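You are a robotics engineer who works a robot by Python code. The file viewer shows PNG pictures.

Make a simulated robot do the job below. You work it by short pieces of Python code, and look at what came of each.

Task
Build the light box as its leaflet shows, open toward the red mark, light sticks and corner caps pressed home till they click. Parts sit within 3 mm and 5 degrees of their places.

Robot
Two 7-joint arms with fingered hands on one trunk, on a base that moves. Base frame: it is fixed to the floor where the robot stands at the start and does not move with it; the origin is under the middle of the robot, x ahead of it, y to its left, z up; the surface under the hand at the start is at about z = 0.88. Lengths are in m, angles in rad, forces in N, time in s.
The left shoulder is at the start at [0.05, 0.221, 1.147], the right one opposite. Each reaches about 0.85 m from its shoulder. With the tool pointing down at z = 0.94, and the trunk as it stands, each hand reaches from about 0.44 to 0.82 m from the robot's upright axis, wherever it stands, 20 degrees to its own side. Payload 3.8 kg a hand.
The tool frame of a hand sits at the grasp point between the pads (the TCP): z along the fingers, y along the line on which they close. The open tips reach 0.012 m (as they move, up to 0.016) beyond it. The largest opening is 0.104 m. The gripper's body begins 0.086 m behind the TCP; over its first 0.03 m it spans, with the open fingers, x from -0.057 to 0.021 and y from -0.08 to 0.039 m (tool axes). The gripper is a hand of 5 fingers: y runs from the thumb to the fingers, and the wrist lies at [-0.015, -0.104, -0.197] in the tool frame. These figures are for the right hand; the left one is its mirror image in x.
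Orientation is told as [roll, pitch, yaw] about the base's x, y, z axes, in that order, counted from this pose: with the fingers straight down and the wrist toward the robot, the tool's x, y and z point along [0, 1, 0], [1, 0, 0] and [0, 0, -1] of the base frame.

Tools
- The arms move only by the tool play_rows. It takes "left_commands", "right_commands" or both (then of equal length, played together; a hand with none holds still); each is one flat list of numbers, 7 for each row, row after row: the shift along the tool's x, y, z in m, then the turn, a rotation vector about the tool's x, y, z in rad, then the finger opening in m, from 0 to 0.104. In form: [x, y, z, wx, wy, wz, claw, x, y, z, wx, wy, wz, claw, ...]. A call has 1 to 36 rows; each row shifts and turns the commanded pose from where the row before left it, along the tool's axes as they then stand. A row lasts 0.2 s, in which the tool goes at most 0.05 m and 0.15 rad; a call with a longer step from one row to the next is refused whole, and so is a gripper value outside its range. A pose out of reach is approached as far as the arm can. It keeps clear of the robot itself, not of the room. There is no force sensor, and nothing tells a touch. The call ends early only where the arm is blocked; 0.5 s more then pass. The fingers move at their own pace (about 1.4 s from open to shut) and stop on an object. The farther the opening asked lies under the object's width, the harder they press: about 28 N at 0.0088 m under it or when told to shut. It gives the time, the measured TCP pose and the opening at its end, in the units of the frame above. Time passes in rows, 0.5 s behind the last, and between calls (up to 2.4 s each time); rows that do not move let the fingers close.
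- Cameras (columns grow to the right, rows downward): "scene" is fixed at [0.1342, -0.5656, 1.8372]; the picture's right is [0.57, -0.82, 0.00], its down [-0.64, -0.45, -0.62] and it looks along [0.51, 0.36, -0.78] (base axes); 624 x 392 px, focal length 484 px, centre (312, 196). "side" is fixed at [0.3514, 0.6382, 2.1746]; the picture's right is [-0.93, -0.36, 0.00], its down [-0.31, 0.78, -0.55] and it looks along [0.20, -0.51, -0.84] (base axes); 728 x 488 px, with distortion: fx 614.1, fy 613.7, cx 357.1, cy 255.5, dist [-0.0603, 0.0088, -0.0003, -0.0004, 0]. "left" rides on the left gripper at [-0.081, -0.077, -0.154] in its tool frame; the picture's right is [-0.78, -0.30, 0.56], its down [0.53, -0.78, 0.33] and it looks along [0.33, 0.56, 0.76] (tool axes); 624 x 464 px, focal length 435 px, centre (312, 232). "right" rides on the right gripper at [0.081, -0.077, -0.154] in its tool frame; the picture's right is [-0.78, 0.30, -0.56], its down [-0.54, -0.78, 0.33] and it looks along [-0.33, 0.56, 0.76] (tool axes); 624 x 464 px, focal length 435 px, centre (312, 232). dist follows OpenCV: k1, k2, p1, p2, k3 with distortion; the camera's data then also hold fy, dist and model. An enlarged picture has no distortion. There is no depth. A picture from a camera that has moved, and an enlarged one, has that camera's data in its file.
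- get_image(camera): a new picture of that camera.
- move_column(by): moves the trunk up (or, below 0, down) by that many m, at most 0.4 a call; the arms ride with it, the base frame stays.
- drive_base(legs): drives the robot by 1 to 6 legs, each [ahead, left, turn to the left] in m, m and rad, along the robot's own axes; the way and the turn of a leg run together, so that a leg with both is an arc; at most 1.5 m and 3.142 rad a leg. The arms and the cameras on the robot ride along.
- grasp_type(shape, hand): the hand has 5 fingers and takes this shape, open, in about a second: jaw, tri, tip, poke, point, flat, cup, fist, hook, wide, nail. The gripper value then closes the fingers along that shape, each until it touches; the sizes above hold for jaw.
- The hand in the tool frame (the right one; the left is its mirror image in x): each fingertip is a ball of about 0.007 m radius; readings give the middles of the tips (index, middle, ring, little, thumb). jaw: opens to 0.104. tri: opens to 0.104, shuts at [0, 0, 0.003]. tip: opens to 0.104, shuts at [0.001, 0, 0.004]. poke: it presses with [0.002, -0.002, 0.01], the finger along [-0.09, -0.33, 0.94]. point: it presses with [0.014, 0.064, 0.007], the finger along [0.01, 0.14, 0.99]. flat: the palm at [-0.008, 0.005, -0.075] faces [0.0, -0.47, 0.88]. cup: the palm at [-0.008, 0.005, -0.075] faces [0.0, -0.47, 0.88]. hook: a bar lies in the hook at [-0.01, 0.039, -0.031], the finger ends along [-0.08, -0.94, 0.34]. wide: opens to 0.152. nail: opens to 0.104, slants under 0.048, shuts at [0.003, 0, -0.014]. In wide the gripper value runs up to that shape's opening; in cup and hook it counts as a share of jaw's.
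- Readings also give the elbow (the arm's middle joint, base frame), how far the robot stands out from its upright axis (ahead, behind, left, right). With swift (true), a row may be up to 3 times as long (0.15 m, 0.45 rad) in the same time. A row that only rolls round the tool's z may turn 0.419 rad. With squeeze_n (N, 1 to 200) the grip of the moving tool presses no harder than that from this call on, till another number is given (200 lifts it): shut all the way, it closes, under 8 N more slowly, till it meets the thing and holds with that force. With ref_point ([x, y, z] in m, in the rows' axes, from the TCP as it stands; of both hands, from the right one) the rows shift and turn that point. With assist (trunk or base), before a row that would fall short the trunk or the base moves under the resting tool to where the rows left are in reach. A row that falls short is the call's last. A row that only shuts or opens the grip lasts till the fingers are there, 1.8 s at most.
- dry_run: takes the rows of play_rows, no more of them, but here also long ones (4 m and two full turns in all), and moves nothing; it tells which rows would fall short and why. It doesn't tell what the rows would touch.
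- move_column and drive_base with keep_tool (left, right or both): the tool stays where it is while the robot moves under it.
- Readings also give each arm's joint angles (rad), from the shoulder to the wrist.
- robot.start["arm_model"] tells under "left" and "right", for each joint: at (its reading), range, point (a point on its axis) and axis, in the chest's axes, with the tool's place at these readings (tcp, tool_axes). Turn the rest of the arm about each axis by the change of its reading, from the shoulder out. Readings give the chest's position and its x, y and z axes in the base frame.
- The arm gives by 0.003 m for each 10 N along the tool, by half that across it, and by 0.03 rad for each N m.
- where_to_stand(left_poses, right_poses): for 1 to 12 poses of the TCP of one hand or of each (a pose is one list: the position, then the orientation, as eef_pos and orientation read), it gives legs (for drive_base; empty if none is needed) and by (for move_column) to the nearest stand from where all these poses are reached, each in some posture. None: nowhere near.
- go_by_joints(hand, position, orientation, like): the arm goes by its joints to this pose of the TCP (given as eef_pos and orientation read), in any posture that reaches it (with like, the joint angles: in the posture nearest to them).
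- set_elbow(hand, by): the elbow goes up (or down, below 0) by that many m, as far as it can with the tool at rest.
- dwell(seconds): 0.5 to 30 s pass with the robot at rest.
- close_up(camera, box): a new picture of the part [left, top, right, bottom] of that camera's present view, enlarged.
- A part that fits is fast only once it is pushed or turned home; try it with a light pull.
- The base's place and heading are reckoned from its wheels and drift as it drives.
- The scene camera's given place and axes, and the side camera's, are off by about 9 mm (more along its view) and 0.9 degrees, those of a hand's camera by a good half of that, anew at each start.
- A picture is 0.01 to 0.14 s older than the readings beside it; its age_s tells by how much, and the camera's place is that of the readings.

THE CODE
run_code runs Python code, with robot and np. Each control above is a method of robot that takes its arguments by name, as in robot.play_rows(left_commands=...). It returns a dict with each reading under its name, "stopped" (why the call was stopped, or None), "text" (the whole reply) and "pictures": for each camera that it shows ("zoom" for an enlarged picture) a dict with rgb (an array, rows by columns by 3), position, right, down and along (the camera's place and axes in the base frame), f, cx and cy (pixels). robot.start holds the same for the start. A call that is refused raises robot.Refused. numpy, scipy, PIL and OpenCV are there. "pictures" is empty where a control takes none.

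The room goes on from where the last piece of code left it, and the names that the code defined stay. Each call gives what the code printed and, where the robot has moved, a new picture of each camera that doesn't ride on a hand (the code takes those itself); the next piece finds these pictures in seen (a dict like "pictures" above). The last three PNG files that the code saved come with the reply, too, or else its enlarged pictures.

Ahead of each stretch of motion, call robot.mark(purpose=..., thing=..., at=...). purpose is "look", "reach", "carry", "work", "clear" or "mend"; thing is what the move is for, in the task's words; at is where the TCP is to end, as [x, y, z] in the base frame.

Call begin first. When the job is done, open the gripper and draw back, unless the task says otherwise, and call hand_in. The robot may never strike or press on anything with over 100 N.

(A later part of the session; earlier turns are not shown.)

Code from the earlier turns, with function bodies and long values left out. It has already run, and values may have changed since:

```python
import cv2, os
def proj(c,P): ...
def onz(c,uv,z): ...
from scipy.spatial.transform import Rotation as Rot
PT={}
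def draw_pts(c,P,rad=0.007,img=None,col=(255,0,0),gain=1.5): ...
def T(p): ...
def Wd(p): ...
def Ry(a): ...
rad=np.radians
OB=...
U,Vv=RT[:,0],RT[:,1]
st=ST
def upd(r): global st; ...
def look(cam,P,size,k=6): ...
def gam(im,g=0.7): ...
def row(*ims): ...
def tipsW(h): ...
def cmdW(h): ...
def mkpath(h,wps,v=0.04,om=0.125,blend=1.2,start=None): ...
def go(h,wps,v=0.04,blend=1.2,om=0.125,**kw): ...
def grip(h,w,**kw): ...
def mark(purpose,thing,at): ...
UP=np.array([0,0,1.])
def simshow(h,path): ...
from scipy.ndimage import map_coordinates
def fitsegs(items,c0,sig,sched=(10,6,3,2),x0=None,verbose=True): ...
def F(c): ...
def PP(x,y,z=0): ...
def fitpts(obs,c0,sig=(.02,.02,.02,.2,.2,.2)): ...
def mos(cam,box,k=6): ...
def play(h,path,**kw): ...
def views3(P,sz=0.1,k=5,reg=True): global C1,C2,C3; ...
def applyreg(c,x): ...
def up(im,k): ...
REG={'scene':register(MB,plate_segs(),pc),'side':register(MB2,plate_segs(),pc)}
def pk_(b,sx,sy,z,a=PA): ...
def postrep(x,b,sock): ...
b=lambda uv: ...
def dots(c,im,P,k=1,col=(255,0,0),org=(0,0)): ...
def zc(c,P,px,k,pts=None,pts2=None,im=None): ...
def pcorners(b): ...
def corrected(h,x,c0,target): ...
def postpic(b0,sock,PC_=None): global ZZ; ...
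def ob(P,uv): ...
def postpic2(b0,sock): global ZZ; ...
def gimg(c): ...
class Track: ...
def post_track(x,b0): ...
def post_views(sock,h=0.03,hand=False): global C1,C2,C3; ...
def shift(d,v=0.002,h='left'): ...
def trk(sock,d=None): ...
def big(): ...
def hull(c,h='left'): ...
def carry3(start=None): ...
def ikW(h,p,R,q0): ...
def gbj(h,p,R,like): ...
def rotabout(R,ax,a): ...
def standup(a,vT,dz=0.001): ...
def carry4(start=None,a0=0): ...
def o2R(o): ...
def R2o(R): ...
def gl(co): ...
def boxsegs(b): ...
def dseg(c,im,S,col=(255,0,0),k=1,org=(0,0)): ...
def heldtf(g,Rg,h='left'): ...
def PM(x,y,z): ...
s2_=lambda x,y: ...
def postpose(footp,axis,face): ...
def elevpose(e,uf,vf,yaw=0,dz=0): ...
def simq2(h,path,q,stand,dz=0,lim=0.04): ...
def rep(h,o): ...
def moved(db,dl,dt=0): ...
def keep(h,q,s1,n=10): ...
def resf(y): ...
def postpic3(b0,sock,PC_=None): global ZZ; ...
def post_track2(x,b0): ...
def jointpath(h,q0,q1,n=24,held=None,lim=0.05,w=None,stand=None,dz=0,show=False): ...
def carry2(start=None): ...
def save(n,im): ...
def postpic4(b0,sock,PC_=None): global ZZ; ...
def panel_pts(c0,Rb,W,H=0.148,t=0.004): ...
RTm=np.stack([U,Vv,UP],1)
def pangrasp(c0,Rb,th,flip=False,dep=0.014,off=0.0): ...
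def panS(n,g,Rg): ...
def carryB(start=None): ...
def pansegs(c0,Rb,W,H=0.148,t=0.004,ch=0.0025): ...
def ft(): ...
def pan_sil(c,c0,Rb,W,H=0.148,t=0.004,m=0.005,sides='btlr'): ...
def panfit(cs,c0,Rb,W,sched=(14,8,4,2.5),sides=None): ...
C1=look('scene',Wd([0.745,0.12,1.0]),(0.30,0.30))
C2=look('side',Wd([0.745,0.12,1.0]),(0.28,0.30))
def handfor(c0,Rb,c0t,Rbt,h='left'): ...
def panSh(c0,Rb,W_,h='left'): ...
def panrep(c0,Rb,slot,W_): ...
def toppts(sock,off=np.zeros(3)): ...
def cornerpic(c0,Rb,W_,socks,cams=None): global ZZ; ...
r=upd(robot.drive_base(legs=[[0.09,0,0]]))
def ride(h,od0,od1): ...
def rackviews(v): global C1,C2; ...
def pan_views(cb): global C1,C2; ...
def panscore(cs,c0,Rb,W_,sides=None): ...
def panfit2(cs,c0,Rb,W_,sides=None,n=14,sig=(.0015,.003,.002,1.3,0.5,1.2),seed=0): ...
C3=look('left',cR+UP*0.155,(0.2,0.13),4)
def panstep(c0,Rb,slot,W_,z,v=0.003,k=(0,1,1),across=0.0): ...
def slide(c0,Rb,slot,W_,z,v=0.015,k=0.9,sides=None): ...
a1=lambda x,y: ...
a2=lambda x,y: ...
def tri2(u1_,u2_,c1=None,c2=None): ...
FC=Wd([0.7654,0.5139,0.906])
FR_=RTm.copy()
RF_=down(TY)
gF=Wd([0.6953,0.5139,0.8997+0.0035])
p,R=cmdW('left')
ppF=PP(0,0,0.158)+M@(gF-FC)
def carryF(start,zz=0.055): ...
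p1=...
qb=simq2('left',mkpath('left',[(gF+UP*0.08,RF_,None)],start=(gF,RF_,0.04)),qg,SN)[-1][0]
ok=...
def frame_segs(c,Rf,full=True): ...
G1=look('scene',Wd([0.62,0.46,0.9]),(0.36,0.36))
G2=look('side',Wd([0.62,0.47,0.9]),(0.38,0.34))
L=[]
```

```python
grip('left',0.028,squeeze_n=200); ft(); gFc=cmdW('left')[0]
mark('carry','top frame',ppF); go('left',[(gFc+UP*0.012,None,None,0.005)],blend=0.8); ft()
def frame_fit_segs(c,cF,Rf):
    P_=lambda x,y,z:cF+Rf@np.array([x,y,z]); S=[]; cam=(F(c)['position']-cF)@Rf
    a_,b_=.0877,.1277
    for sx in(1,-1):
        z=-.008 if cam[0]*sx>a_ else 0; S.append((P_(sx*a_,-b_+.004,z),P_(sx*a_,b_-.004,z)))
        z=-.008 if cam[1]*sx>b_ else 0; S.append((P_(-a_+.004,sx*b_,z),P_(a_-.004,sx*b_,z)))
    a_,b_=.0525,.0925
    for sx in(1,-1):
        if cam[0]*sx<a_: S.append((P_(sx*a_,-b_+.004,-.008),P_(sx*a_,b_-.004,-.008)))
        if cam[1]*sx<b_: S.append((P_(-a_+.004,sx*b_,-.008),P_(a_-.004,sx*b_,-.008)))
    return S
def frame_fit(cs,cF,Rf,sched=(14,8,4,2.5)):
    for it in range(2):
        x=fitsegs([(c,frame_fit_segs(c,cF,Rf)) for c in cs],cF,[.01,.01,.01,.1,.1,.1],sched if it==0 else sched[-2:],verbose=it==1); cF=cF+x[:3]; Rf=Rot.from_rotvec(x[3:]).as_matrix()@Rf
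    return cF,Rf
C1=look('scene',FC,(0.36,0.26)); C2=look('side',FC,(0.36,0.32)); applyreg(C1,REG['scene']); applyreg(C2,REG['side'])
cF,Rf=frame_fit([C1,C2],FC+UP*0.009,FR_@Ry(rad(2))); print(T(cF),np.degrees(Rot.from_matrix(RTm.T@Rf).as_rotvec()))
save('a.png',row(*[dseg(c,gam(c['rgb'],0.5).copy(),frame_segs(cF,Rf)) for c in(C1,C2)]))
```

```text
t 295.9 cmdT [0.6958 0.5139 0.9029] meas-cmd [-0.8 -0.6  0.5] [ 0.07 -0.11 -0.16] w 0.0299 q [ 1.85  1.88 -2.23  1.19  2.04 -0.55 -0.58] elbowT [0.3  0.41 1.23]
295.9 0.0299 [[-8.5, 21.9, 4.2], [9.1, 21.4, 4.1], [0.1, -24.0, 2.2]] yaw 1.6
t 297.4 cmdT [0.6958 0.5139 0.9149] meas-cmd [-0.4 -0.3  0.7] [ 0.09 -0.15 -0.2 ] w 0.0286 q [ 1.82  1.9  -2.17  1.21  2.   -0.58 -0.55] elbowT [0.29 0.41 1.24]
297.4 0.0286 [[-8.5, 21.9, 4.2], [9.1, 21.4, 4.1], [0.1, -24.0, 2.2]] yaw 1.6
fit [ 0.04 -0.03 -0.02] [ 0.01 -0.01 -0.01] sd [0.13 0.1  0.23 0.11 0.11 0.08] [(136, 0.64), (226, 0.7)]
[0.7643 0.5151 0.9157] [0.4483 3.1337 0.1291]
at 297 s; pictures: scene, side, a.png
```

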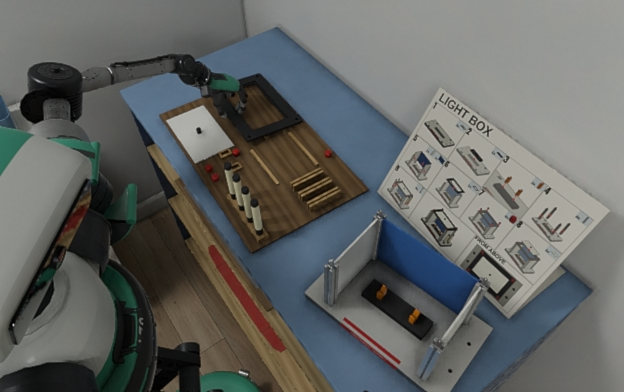

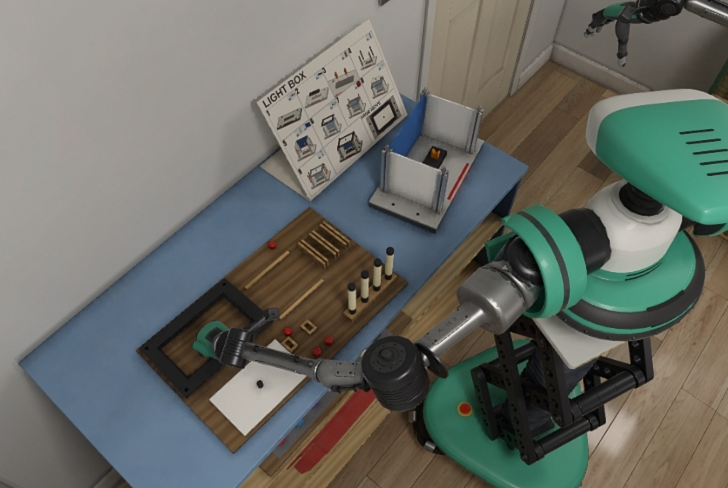

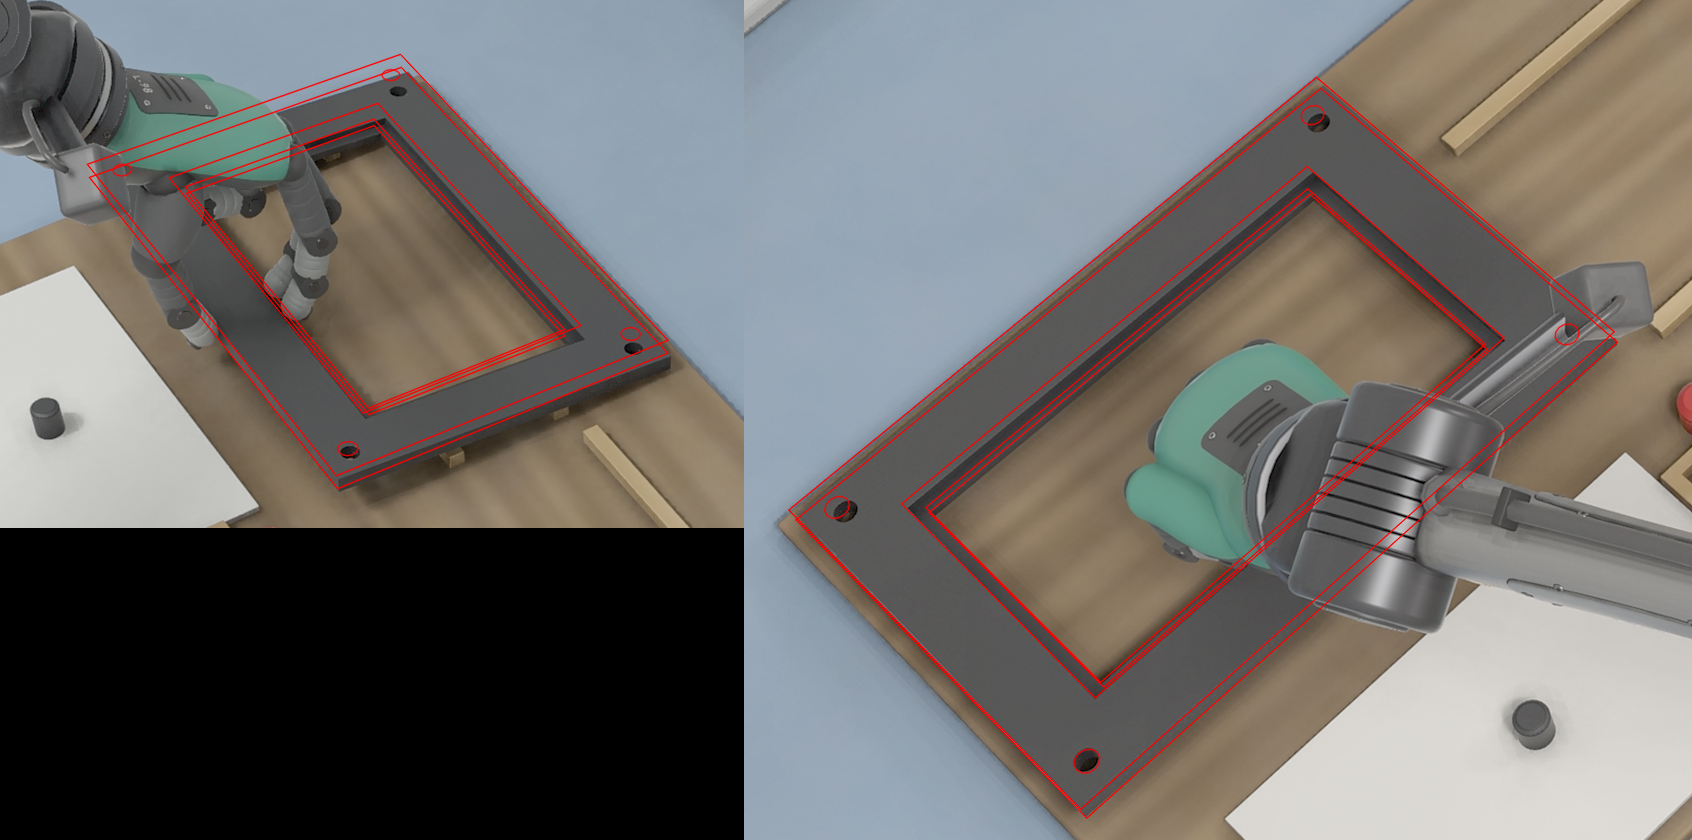

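```python
def FH(cF,Rf,sx,sy): return cF+Rf@[sx*.075,sy*.115,0]
obs=[(C1,FH(FC,FR_,1,1),np.array([398,91.])),(C1,FH(FC,FR_,1,-1),np.array([633,348.])),(C1,FH(FC,FR_,-1,-1),np.array([349,453.])),(C2,FH(FC,FR_,1,1),np.array([845-744,511.])),(C2,FH(FC,FR_,1,-1),np.array([1319-744,122.])),(C2,FH(FC,FR_,-1,1),np.array([1086-744,762.]))]
x=fitpts(obs,FC); cF,Rf=FC+x[:3],Rot.from_rotvec(x[3:]).as_matrix()@FR_; print(T(cF),np.degrees(Rot.from_matrix(RTm.T@Rf).as_rotvec()))
for u_ in(-.0877,-.0525,0.03,0.04,0.0877): print(u_,T(cF+Rf@[u_,0,-.008]))
print([((t-cF)@Rf*1000).round(1) for t in tipsW('left')[[0,1,4]]])
C3=look('left',gF+UP*0.012,0.085,4); c=look('scene',gF+UP*0.015,0.09); applyreg(c,REG['scene'])
save('a.png',row(up(gam(c['rgb'],0.45),3.5),gam(C3['rgb'],0.5)))
print(T(onz(F(C1),np.array([458,452.]),0.898)),T(onz(F(C1),np.array([561,408.]),0.8965)))
```

```text
res [ 0.1  0.1 -0.3 -0.2 -0.1  0.3 -0.3  0.4  0.1 -0.2 -0.  -0.4] sd [0.26 0.18 0.41 0.18 0.2  0.09]
[0.7656 0.5142 0.9089] [-0.1653  4.8157 -0.4708]
-0.0877 [0.6775 0.5149 0.9083]
-0.0525 [0.7126 0.5146 0.9053]
0.03 [0.7948 0.5139 0.8984]
0.04 [0.8048 0.5139 0.8975]
0.0877 [0.8523 0.5135 0.8935]
[array([-47.9,  -9.4,  -2. ]), array([-48.5,   8.2,  -1.9]), array([-93.9,  -1.1,  -3.9])]
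[0.7388 0.3892 0.898 ] [0.7936 0.3888 0.8965]
at 297 s; pictures: a.png
```

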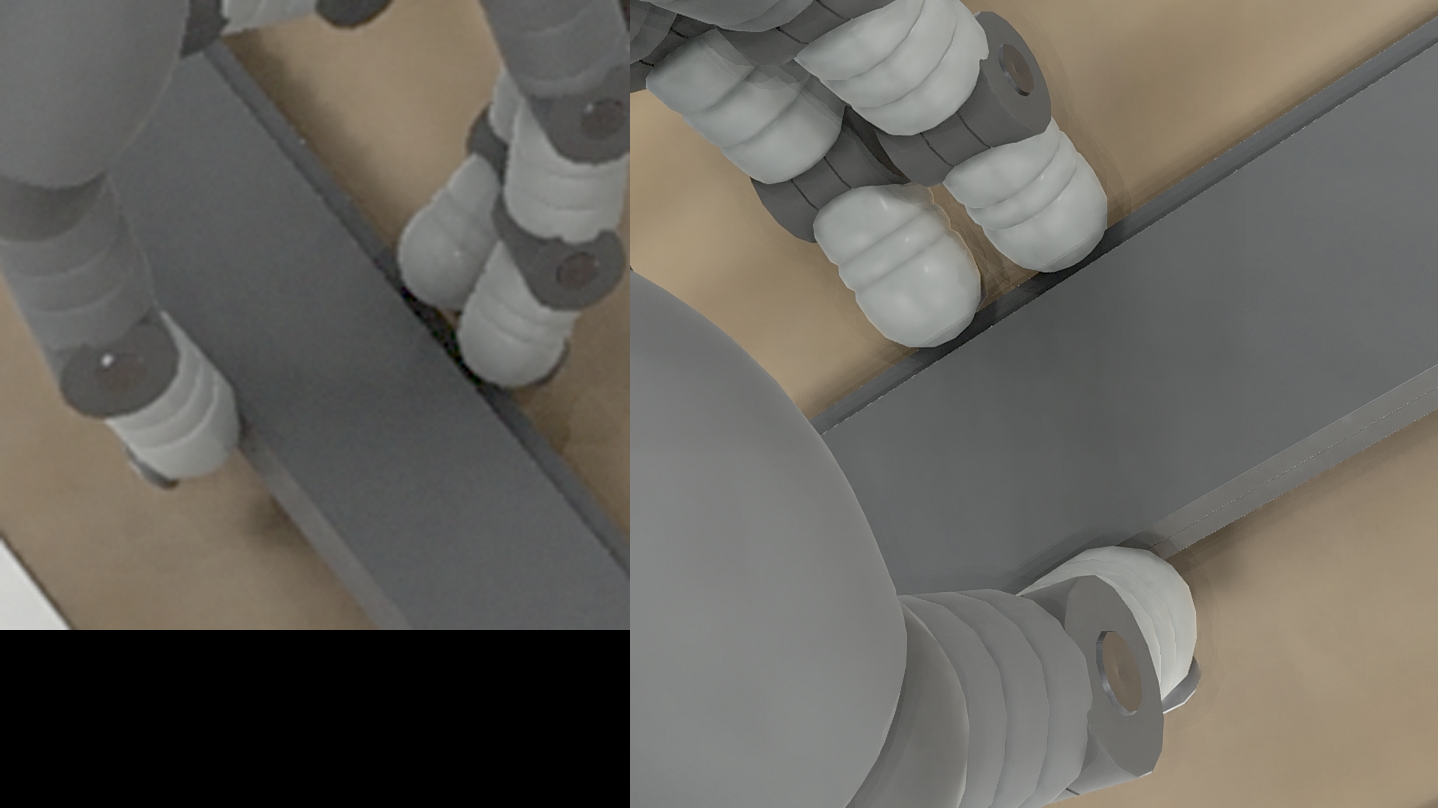

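```python
mark('mend','top frame',gFc-UP*0.002)
play('left',mkpath('left',[(gFc+UP*0.001,None,None,0.005)],blend=0.6)); grip('left',0.040)
go('left',[(gFc-UP*0.0022,None,None,0.002)],blend=0.5); ft()
views3(gF,0.11,4); L=[]
for c in(C1,C3):
    im=gam(c['rgb'],0.5).copy(); dseg(c,im,frame_segs(FC,FR_)); draw_pts(c,tipsW('left')[[0,1,4]],img=im,col=(0,0,255)); L.append(up(im,3.5) if c is not C3 else im)
save('a.png',row(*L)); print([T(t) for t in tipsW('left')[[0,1,4]]])
```

```text
t 298.7 cmdT [0.6958 0.5139 0.9039] meas-cmd [-0.  -0.4  3.1] [ 0.   -0.41 -0.14] w 0.029 q [ 1.84  1.88 -2.22  1.19  2.04 -0.56 -0.58] elbowT [0.3  0.41 1.23]
t 300.2 cmdT [0.6958 0.5139 0.9039] meas-cmd [ 0.6 -1.   0.6] [ 0.06 -0.22 -0.21] w 0.0398 q [ 1.84  1.88 -2.22  1.19  2.04 -0.56 -0.58] elbowT [0.3  0.41 1.23]
t 301.1 cmdT [0.6958 0.5139 0.9007] meas-cmd [ 0.2 -1.6  0.3] [ 0.1  -0.25 -0.22] w 0.0398 q [ 1.85  1.88 -2.24  1.18  2.05 -0.55 -0.58] elbowT [0.31 0.4  1.23]
301.1 0.0398 [[-8.8, 27.1, 4.6], [8.5, 27.1, 3.9], [-0.3, -27.8, 3.3]] yaw 0.0
[array([0.7231, 0.5046, 0.8962]), array([0.7232, 0.5219, 0.897 ]), array([0.6682, 0.5133, 0.8974])]
at 301 s; pictures: scene, side, a.png
```

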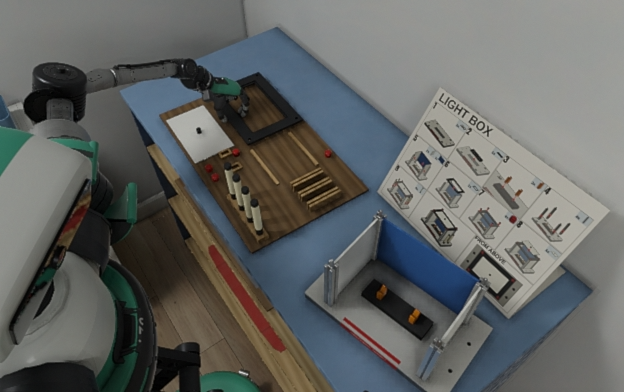

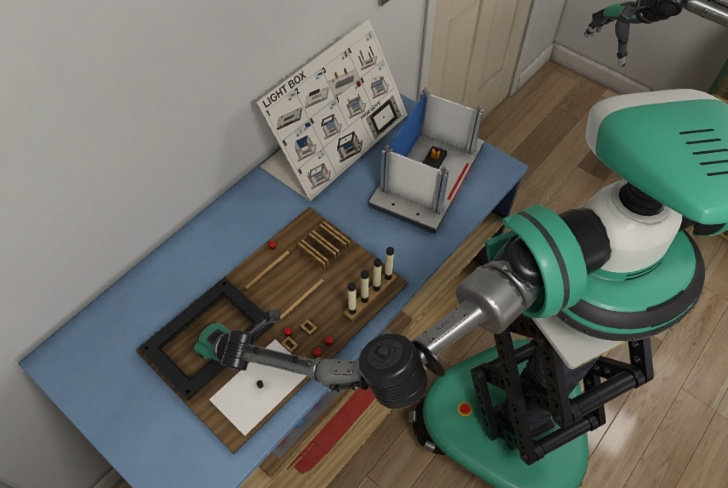

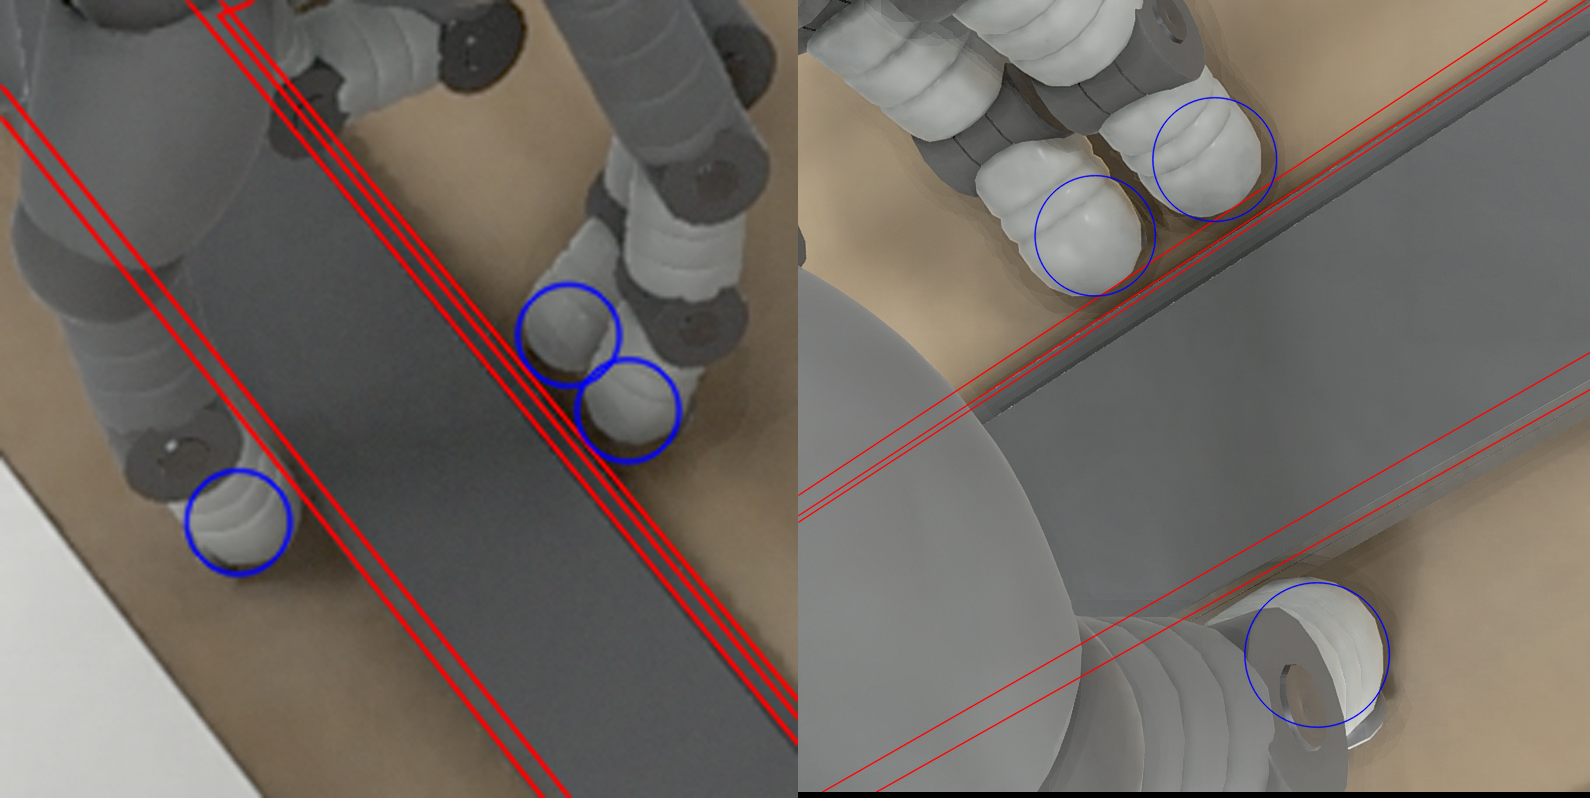

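```python
p,R=cmdW('left'); piv=p+R@[0,0.023,0.004]; M=Rot.from_rotvec(Vv*rad(2.5)).as_matrix(); p2_=piv+M@(p-piv)-UP*0.0006-U*0.001; RF2=M@R
print(T(p2_+RF2@[0,-0.024,0.003]),T(p2_+RF2@[0,0.022,0.004]))
go('left',[(p2_,RF2,None,0.002)],blend=0.5,om=0.025); grip('left',0.0235); ft(); gFc=cmdW('left')[0]
mark('carry','top frame',ppF); go('left',[(gFc+UP*0.014,None,None,0.005)],blend=0.8); ft()
C1=look('scene',FC,(0.36,0.26)); C2=look('side',FC,(0.36,0.32)); applyreg(C1,REG['scene']); applyreg(C2,REG['side'])
def holes(c,cF,Rf,rad_=22):
    """dark blobs of the frame's holes near their predicted places"""
    g=cv2.GaussianBlur(gam(c['rgb'],0.5).mean(2).astype(np.float32),(0,0),1.2); out=[]; f=F(c)
    for sx in(1,-1):
        for sy in(1,-1):
            P_=FH(cF,Rf,sx,sy); u=proj(f,P_)[0]; ring=proj(f,np.array([P_+Rf@[.00455*np.cos(t),.00455*np.sin(t),0] for t in np.linspace(0,2*np.pi,24,endpoint=False)]))-u
            best=None; D=np.array([(i,j) for i in np.arange(-rad_,rad_+.1,0.5) for j in np.arange(-rad_,rad_+.1,0.5)])
            def smp(k): X=u+D[:,None]+ring[None]*k; return map_coordinates(g,[X[...,1],X[...,0]],order=1,mode='nearest')
            o_,i_=smp(1.22),smp(0.8); sc=np.minimum(np.abs(o_-i_),18).mean(1)-0.6*o_.std(1); b=sc.argmax(); out.append((sx,sy,u+D[b],float(sc[b])))
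    return out
def frame_holes(cs,cF,Rf,rad_=22,thr=7):
    obs=[]
    for c in cs:
        hs=holes(c,cF,Rf,rad_); print(c['cam'],[(a_[0],a_[1],round(a_[3],1)) for a_ in hs]); obs+=[(c,FH(cF,Rf,sx,sy),u) for sx,sy,u,s in hs if s>thr]
    x=fitpts(obs,cF); return cF+x[:3],Rot.from_rotvec(x[3:]).as_matrix()@Rf
cF,Rf=frame_holes([C1,C2],FC+UP*0.008,FR_@Ry(rad(3))); print(T(cF),np.degrees(Rot.from_matrix(RTm.T@Rf).as_rotvec()))
for u_ in(-.0877,0.03,0.0877): print(u_,T(cF+Rf@[u_,0,-.008]))
print([((t-cF)@Rf*1000).round(1) for t in tipsW('left')[[0,1,4]]])
save('a.png',row(*[dseg(c,gam(c['rgb'],0.5).copy(),frame_segs(cF,Rf)) for c in(C1,C2)]))
```

```text
[0.6709 0.5139 0.8991] [0.7168 0.5139 0.8961]
t 302.8 cmdT [0.695  0.5139 0.9011] meas-cmd [-0.1 -1.   0.9] [ 0.07 -0.21 -0.19] w 0.0396 q [ 1.83  1.85 -2.23  1.16  2.03 -0.58 -0.56] elbowT [0.31 0.41 1.24]
t 303.7 cmdT [0.695  0.5139 0.9011] meas-cmd [-0.2 -1.   0.9] [ 0.07 -0.22 -0.19] w 0.0292 q [ 1.83  1.85 -2.23  1.16  2.03 -0.58 -0.56] elbowT [0.31 0.41 1.24]
303.7 0.0292 [[-9.0, 22.4, 4.2], [9.3, 21.9, 4.1], [0.4, -23.4, 2.8]] yaw 1.6
t 306.0 cmdT [0.695  0.5139 0.9151] meas-cmd [-0.9 -0.1 -0.4] [-0.1   0.16 -0.13] w 0.0285 q [ 1.8   1.87 -2.15  1.18  1.98 -0.63 -0.52] elbowT [0.3  0.41 1.24]
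306.0 0.0285 [[-9.0, 22.4, 4.2], [9.4, 22.0, 4.5], [0.5, -21.8, 3.2]] yaw 1.2
scene [(1, 1, 17.2), (1, -1, 17.3), (-1, 1, 3.8), (-1, -1, 17.4)]
side [(1, 1, 17.8), (1, -1, 17.7), (-1, 1, 17.8), (-1, -1, 6.5)]
res [ 0.1 -0.2  0.6 -0.4  0.   0.  -0.2  0.5  0.7  0.1 -0.   0. ] sd [0.25 0.18 0.41 0.18 0.2  0.09]
[0.7652 0.5138 0.9119] [-0.7769  6.2742  0.2042]
-0.0877 [0.6771 0.5135 0.9135]
0.03 [0.7941 0.5138 0.9006]
0.0877 [0.8515 0.514  0.8943]
[array([-47.7,  -8.9,  -7.4]), array([-48. ,   9.5,  -7.6]), array([-91.9,   0.9,  -9.2])]
at 306 s; pictures: scene, side, a.png
```

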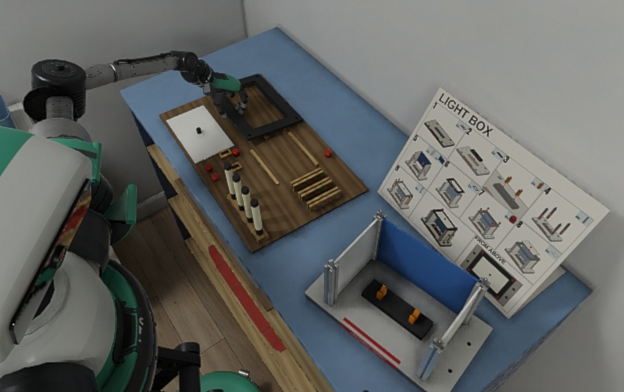

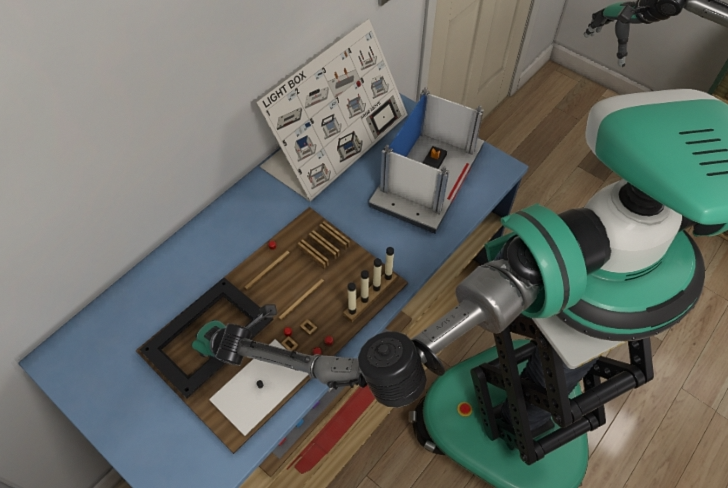

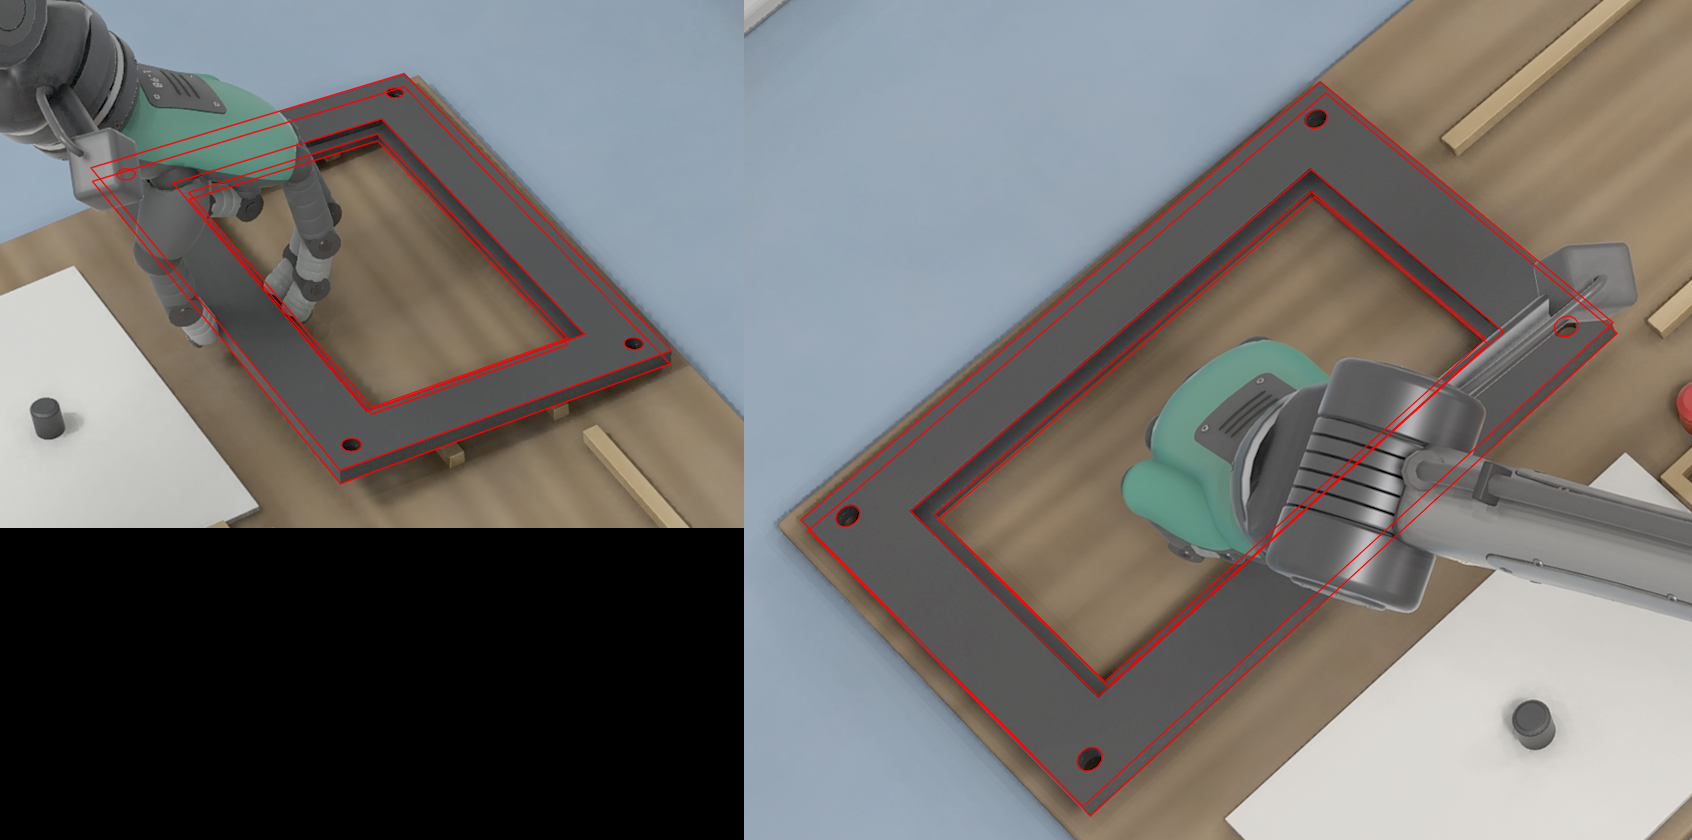

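```python
import inspect
print(cF, T(cF))
```

```text
[0.9005 0.1966 0.9119] [0.7652 0.5138 0.9119]
at 306 s; pictures: none, as the robot has not moved
```

```python
def fr_report(cF,Rf):
    a=RTm.T@Rf
    print('centre',T(cF).round(4),'axes in tray frame\n',a.round(4))
    print('sag(far down)',np.degrees(np.arcsin(-a[2,0])).round(2),'roll',np.degrees(np.arcsin(a[2,1])).round(2),'yaw',np.degrees(np.arctan2(a[1,0],a[0,0])).round(2))
r=upd(robot.dwell(seconds=1.0))
views3(cF,0.34)
cF1,Rf1=frame_holes([C1,C2],cF,Rf)
fr_report(cF,Rf); fr_report(cF1,Rf1)
print(st['left_grip_width'])
a=dseg(C1,gam(C1['rgb']),frame_segs(cF1,Rf1,True),(255,0,0),1,(0,0)) if False else None
save('a.png',C1['rgb']); save('b.png',C2['rgb']); save('c.png',robot.get_image(camera='left')['pictures']['left']['rgb'])
```

```text
scene [(1, 1, 16.5), (1, -1, 17.1), (-1, 1, 4.4), (-1, -1, 17.2)]
side [(1, 1, 17.6), (1, -1, 17.6), (-1, 1, 17.8), (-1, -1, 10.6)]
res [-0.1 -0.1  0.2  0.2  0.1  0.3 -0.5  0.2  0.4 -0.1 -0.8  0.9  0.8 -1. ] sd [0.23 0.17 0.37 0.17 0.17 0.08]
centre [0.7652 0.5138 0.9119] axes in tray frame
 [[ 0.994  -0.0043  0.1093]
 [ 0.0028  0.9999  0.0137]
 [-0.1093 -0.0133  0.9939]]
sag(far down) 6.28 roll -0.76 yaw 0.16
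centre [0.7655 0.5136 0.9113] axes in tray frame
 [[ 0.9941  0.0054  0.108 ]
 [-0.0067  0.9999  0.0116]
 [-0.108  -0.0122  0.9941]]
sag(far down) 6.2 roll -0.7 yaw -0.39
0.0283
at 307 s; pictures: scene, side, a.png, b.png, c.png
```

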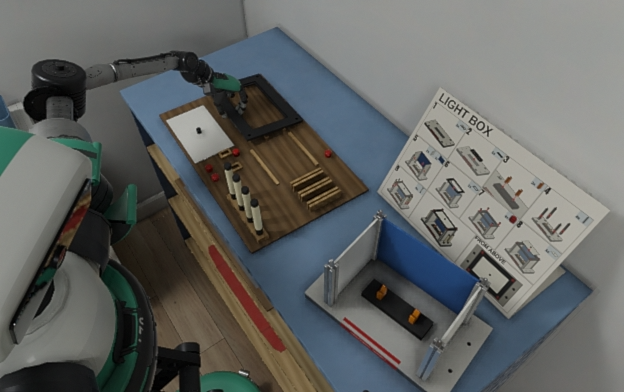

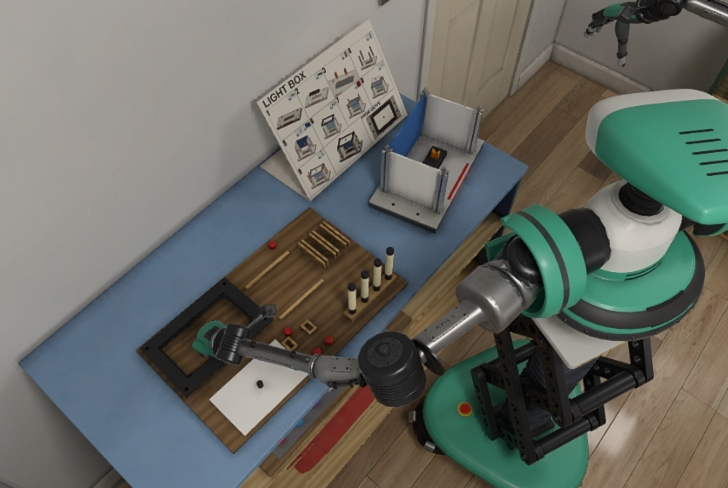

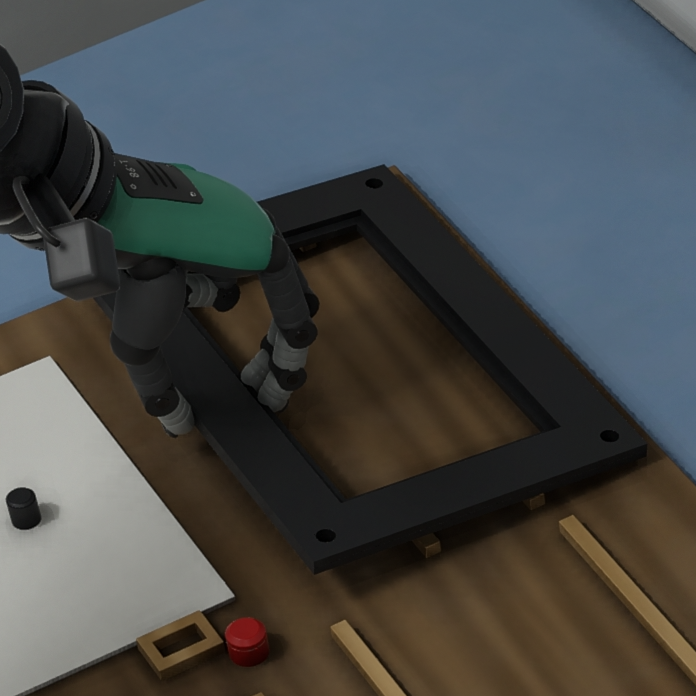

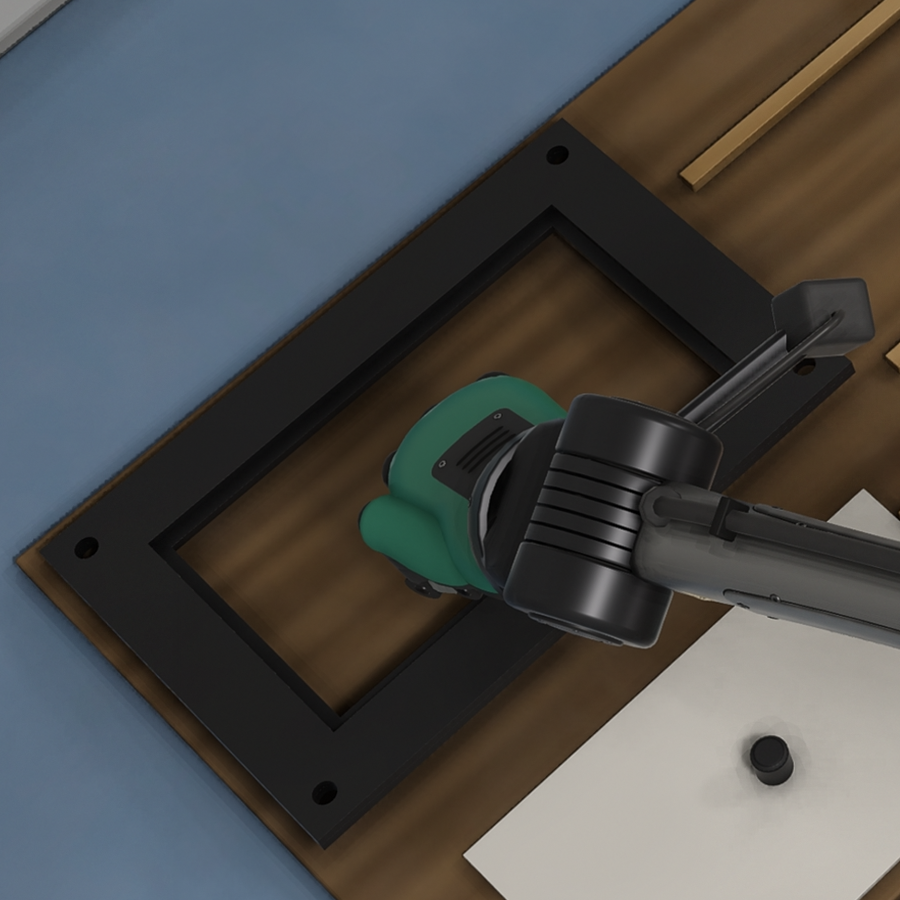

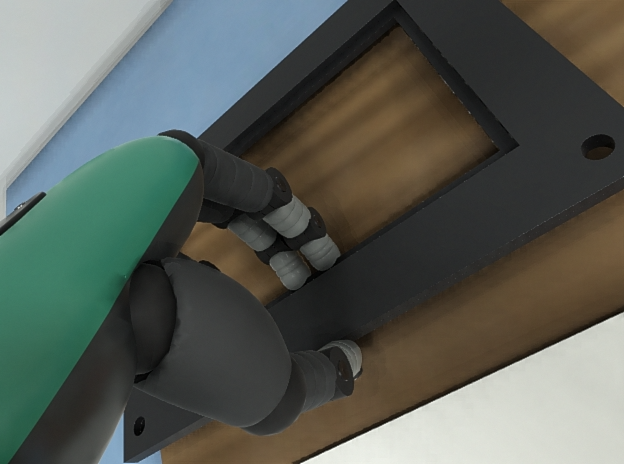

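```python
cF,Rf=cF1,Rf1
mark('carry','top frame',PP(0,0,0.158))
shift(UP*0.006,v=0.003)
cF=cF+UP*0.006
views3(cF,0.34)
cF1,Rf1=frame_holes([C1,C2],cF,Rf)
fr_report(cF1,Rf1)
print(st['left_grip_width'])
save('a.png',C1['rgb']); save('c.png',robot.get_image(camera='left')['pictures']['left']['rgb'])
```

```text
t 308.4 cmdT [0.695  0.5139 0.9211] meas-cmd [ 0.4 -0.2 -0.1] [-0.18  0.16 -0.16] w 0.0283 q [ 1.89  1.88 -2.2   1.18  1.92 -0.65 -0.5 ] elbowT [0.3  0.41 1.24]
scene [(1, 1, 16.9), (1, -1, 17.1), (-1, 1, 4.2), (-1, -1, 17.4)]
side [(1, 1, 17.7), (1, -1, 17.7), (-1, 1, 17.7), (-1, -1, 6.7)]
res [ 0.1 -0.6  0.7  0.3  0.1 -0.3 -0.1  0.5  0.7 -0.3 -0.   0.5] sd [0.25 0.18 0.4  0.18 0.19 0.08]
centre [0.7659 0.5135 0.9174] axes in tray frame
 [[ 0.9929  0.0023  0.1186]
 [-0.0058  0.9995  0.0295]
 [-0.1185 -0.0299  0.9925]]
sag(far down) 6.8 roll -1.72 yaw -0.33
0.0283
at 308 s; pictures: scene, side, a.png, c.png
```

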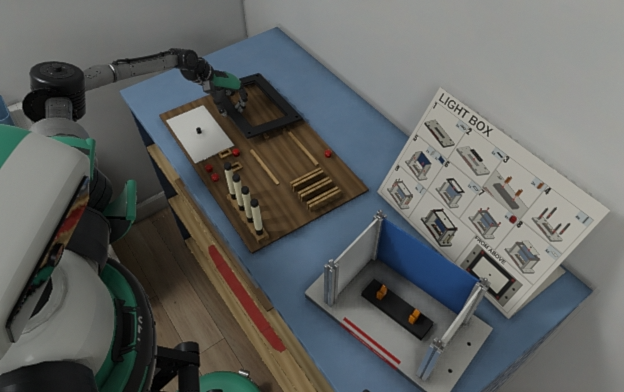

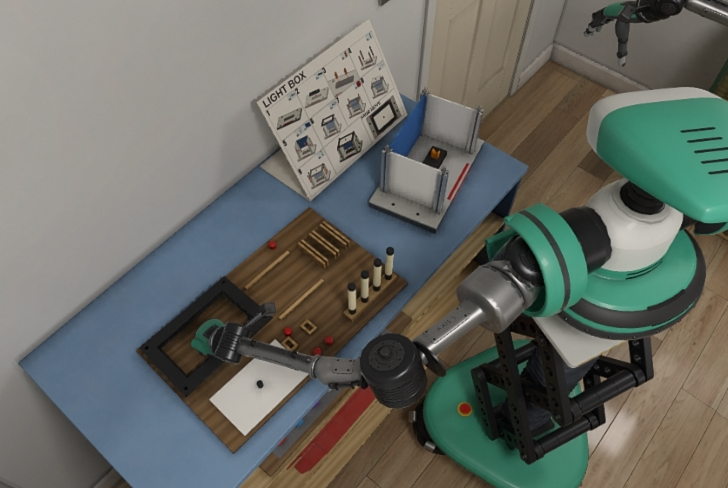

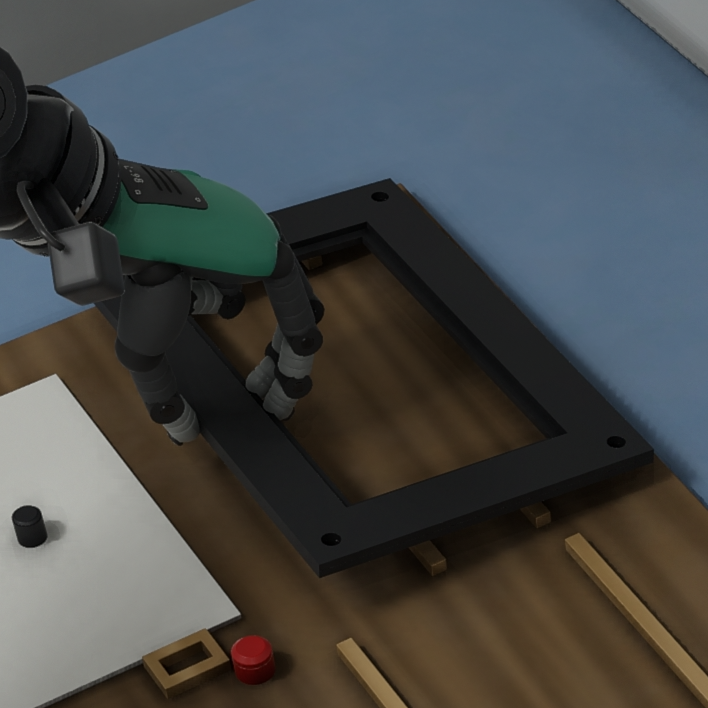

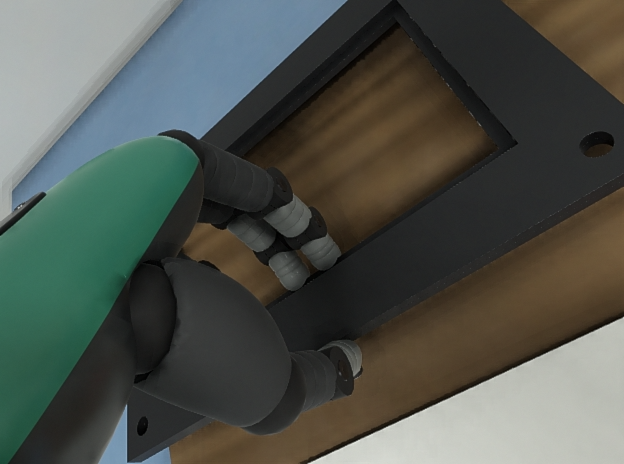

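```python
cF,Rf=cF1,Rf1
A=look('left',FH(cF,Rf,-1,-1),0.05,5)
import copy
def hc(box,k=5): return mos('left',box,k)
A1=hc([560,110,624,180]); A2=hc([120,394,190,464]); A3=hc([260,200,400,400],4)
r=upd(robot.dwell(seconds=2.0))
B1=hc([560,110,624,180]); B2=hc([120,394,190,464]); B3=hc([260,200,400,400],4)
import cv2
for a,b in((A1,B1),(A2,B2)):
    g1=cv2.cvtColor(a['rgb'],cv2.COLOR_RGB2GRAY).astype(np.float32); g2=cv2.cvtColor(b['rgb'],cv2.COLOR_RGB2GRAY).astype(np.float32)
    M=np.eye(2,3,dtype=np.float32)
    cc,M=cv2.findTransformECC(g1,g2,M,cv2.MOTION_TRANSLATION)
    print(cc,M[:,2]/5)
print(st['left_grip_width'])
save('a.png',row([gam(A3['rgb']),gam(B3['rgb'])]))
```

```text
0.9936251802175053 [-0.0169 -0.5449]
0.9888702672526721 [ 0.8287 -0.0664]
0.0283
Traceback (most recent call last):
  File "code193", line 15, in <module>
    save('a.png',row([gam(A3['rgb']),gam(B3['rgb'])]))
                 ~~~^^^^^^^^^^^^^^^^^^^^^^^^^^^^^^^^^
  File "code18", line 36, in row
    H=max(i.shape[0] for i in ims); return np.hstack([np.pad(i,((0,H-i.shape[0]),(0,0),(0,0))) for i in ims])
  File "code18", line 36, in <genexpr>
    H=max(i.shape[0] for i in ims); return np.hstack([np.pad(i,((0,H-i.shape[0]),(0,0),(0,0))) for i in ims])
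          ^^^^^^^
AttributeError: 'list' object has no attribute 'shape'
at 310 s; pictures: scene, side, 1569_zoom.png, 1570_zoom.png, 1571_zoom.png
```

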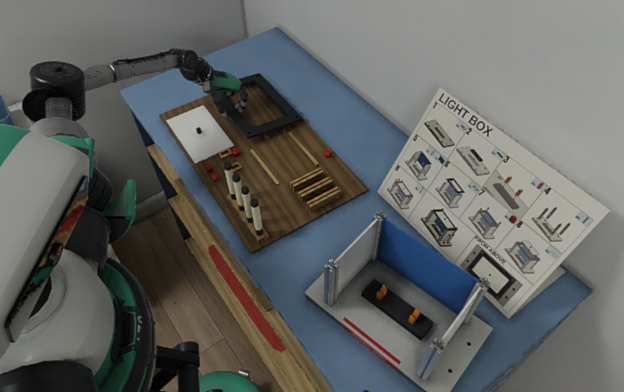

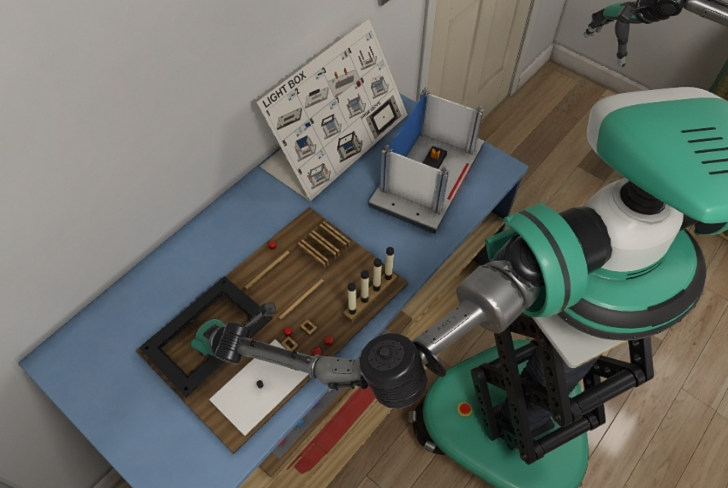

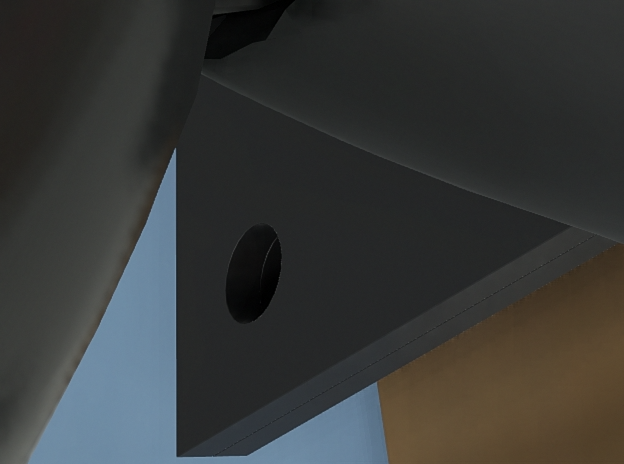

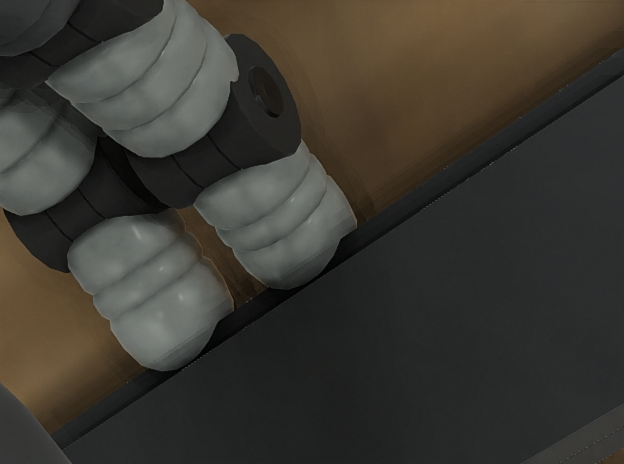

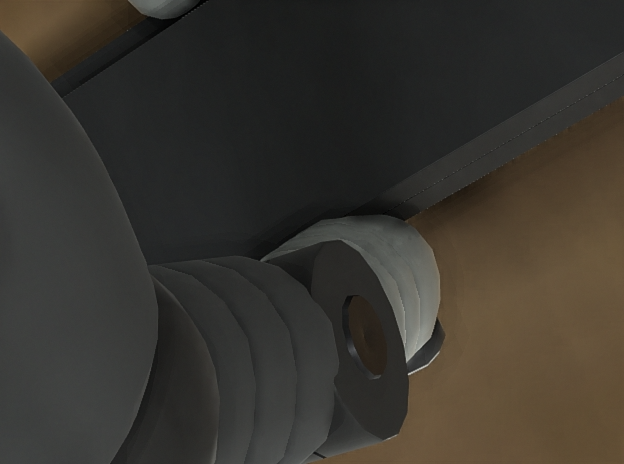

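```python
tp=tipsW('left'); print(((tp-cF)@Rf*1000).round(1))
piv=(tp[4]+(tp[0]+tp[1])/2)/2
for nm,ax in(('roll',Rf[:,0]),('sag',Rf[:,1]),('yaw',Rf[:,2])):
    M=Rot.from_rotvec(ax*rad(1)).as_matrix()
    o=[]
    for c,(sx,sy) in((B1,(-1,-1)),(B2,(-1,1))):
        P=FH(cF,Rf,sx,sy); o.append((proj(c,piv+M@(P-piv))[0]-proj(c,P)[0])/5)
    print(nm,np.round(o,2).tolist())
save('a.png',row(gam(A3['rgb']),gam(B3['rgb'])))
```

```text
[[-47.6  -7.4  -7.9]
 [-48.8  10.5  -7.1]
 [-79.   23.8  60.3]
 [-81.2  36.4  66.4]
 [-91.8   1.9  -9.8]]
roll [[1.24, 3.45], [-3.07, -0.67]]
sag [[-0.32, -0.42], [-0.14, -0.3]]
yaw [[-3.63, -3.68], [0.16, 3.58]]
at 310 s; pictures: a.png
```

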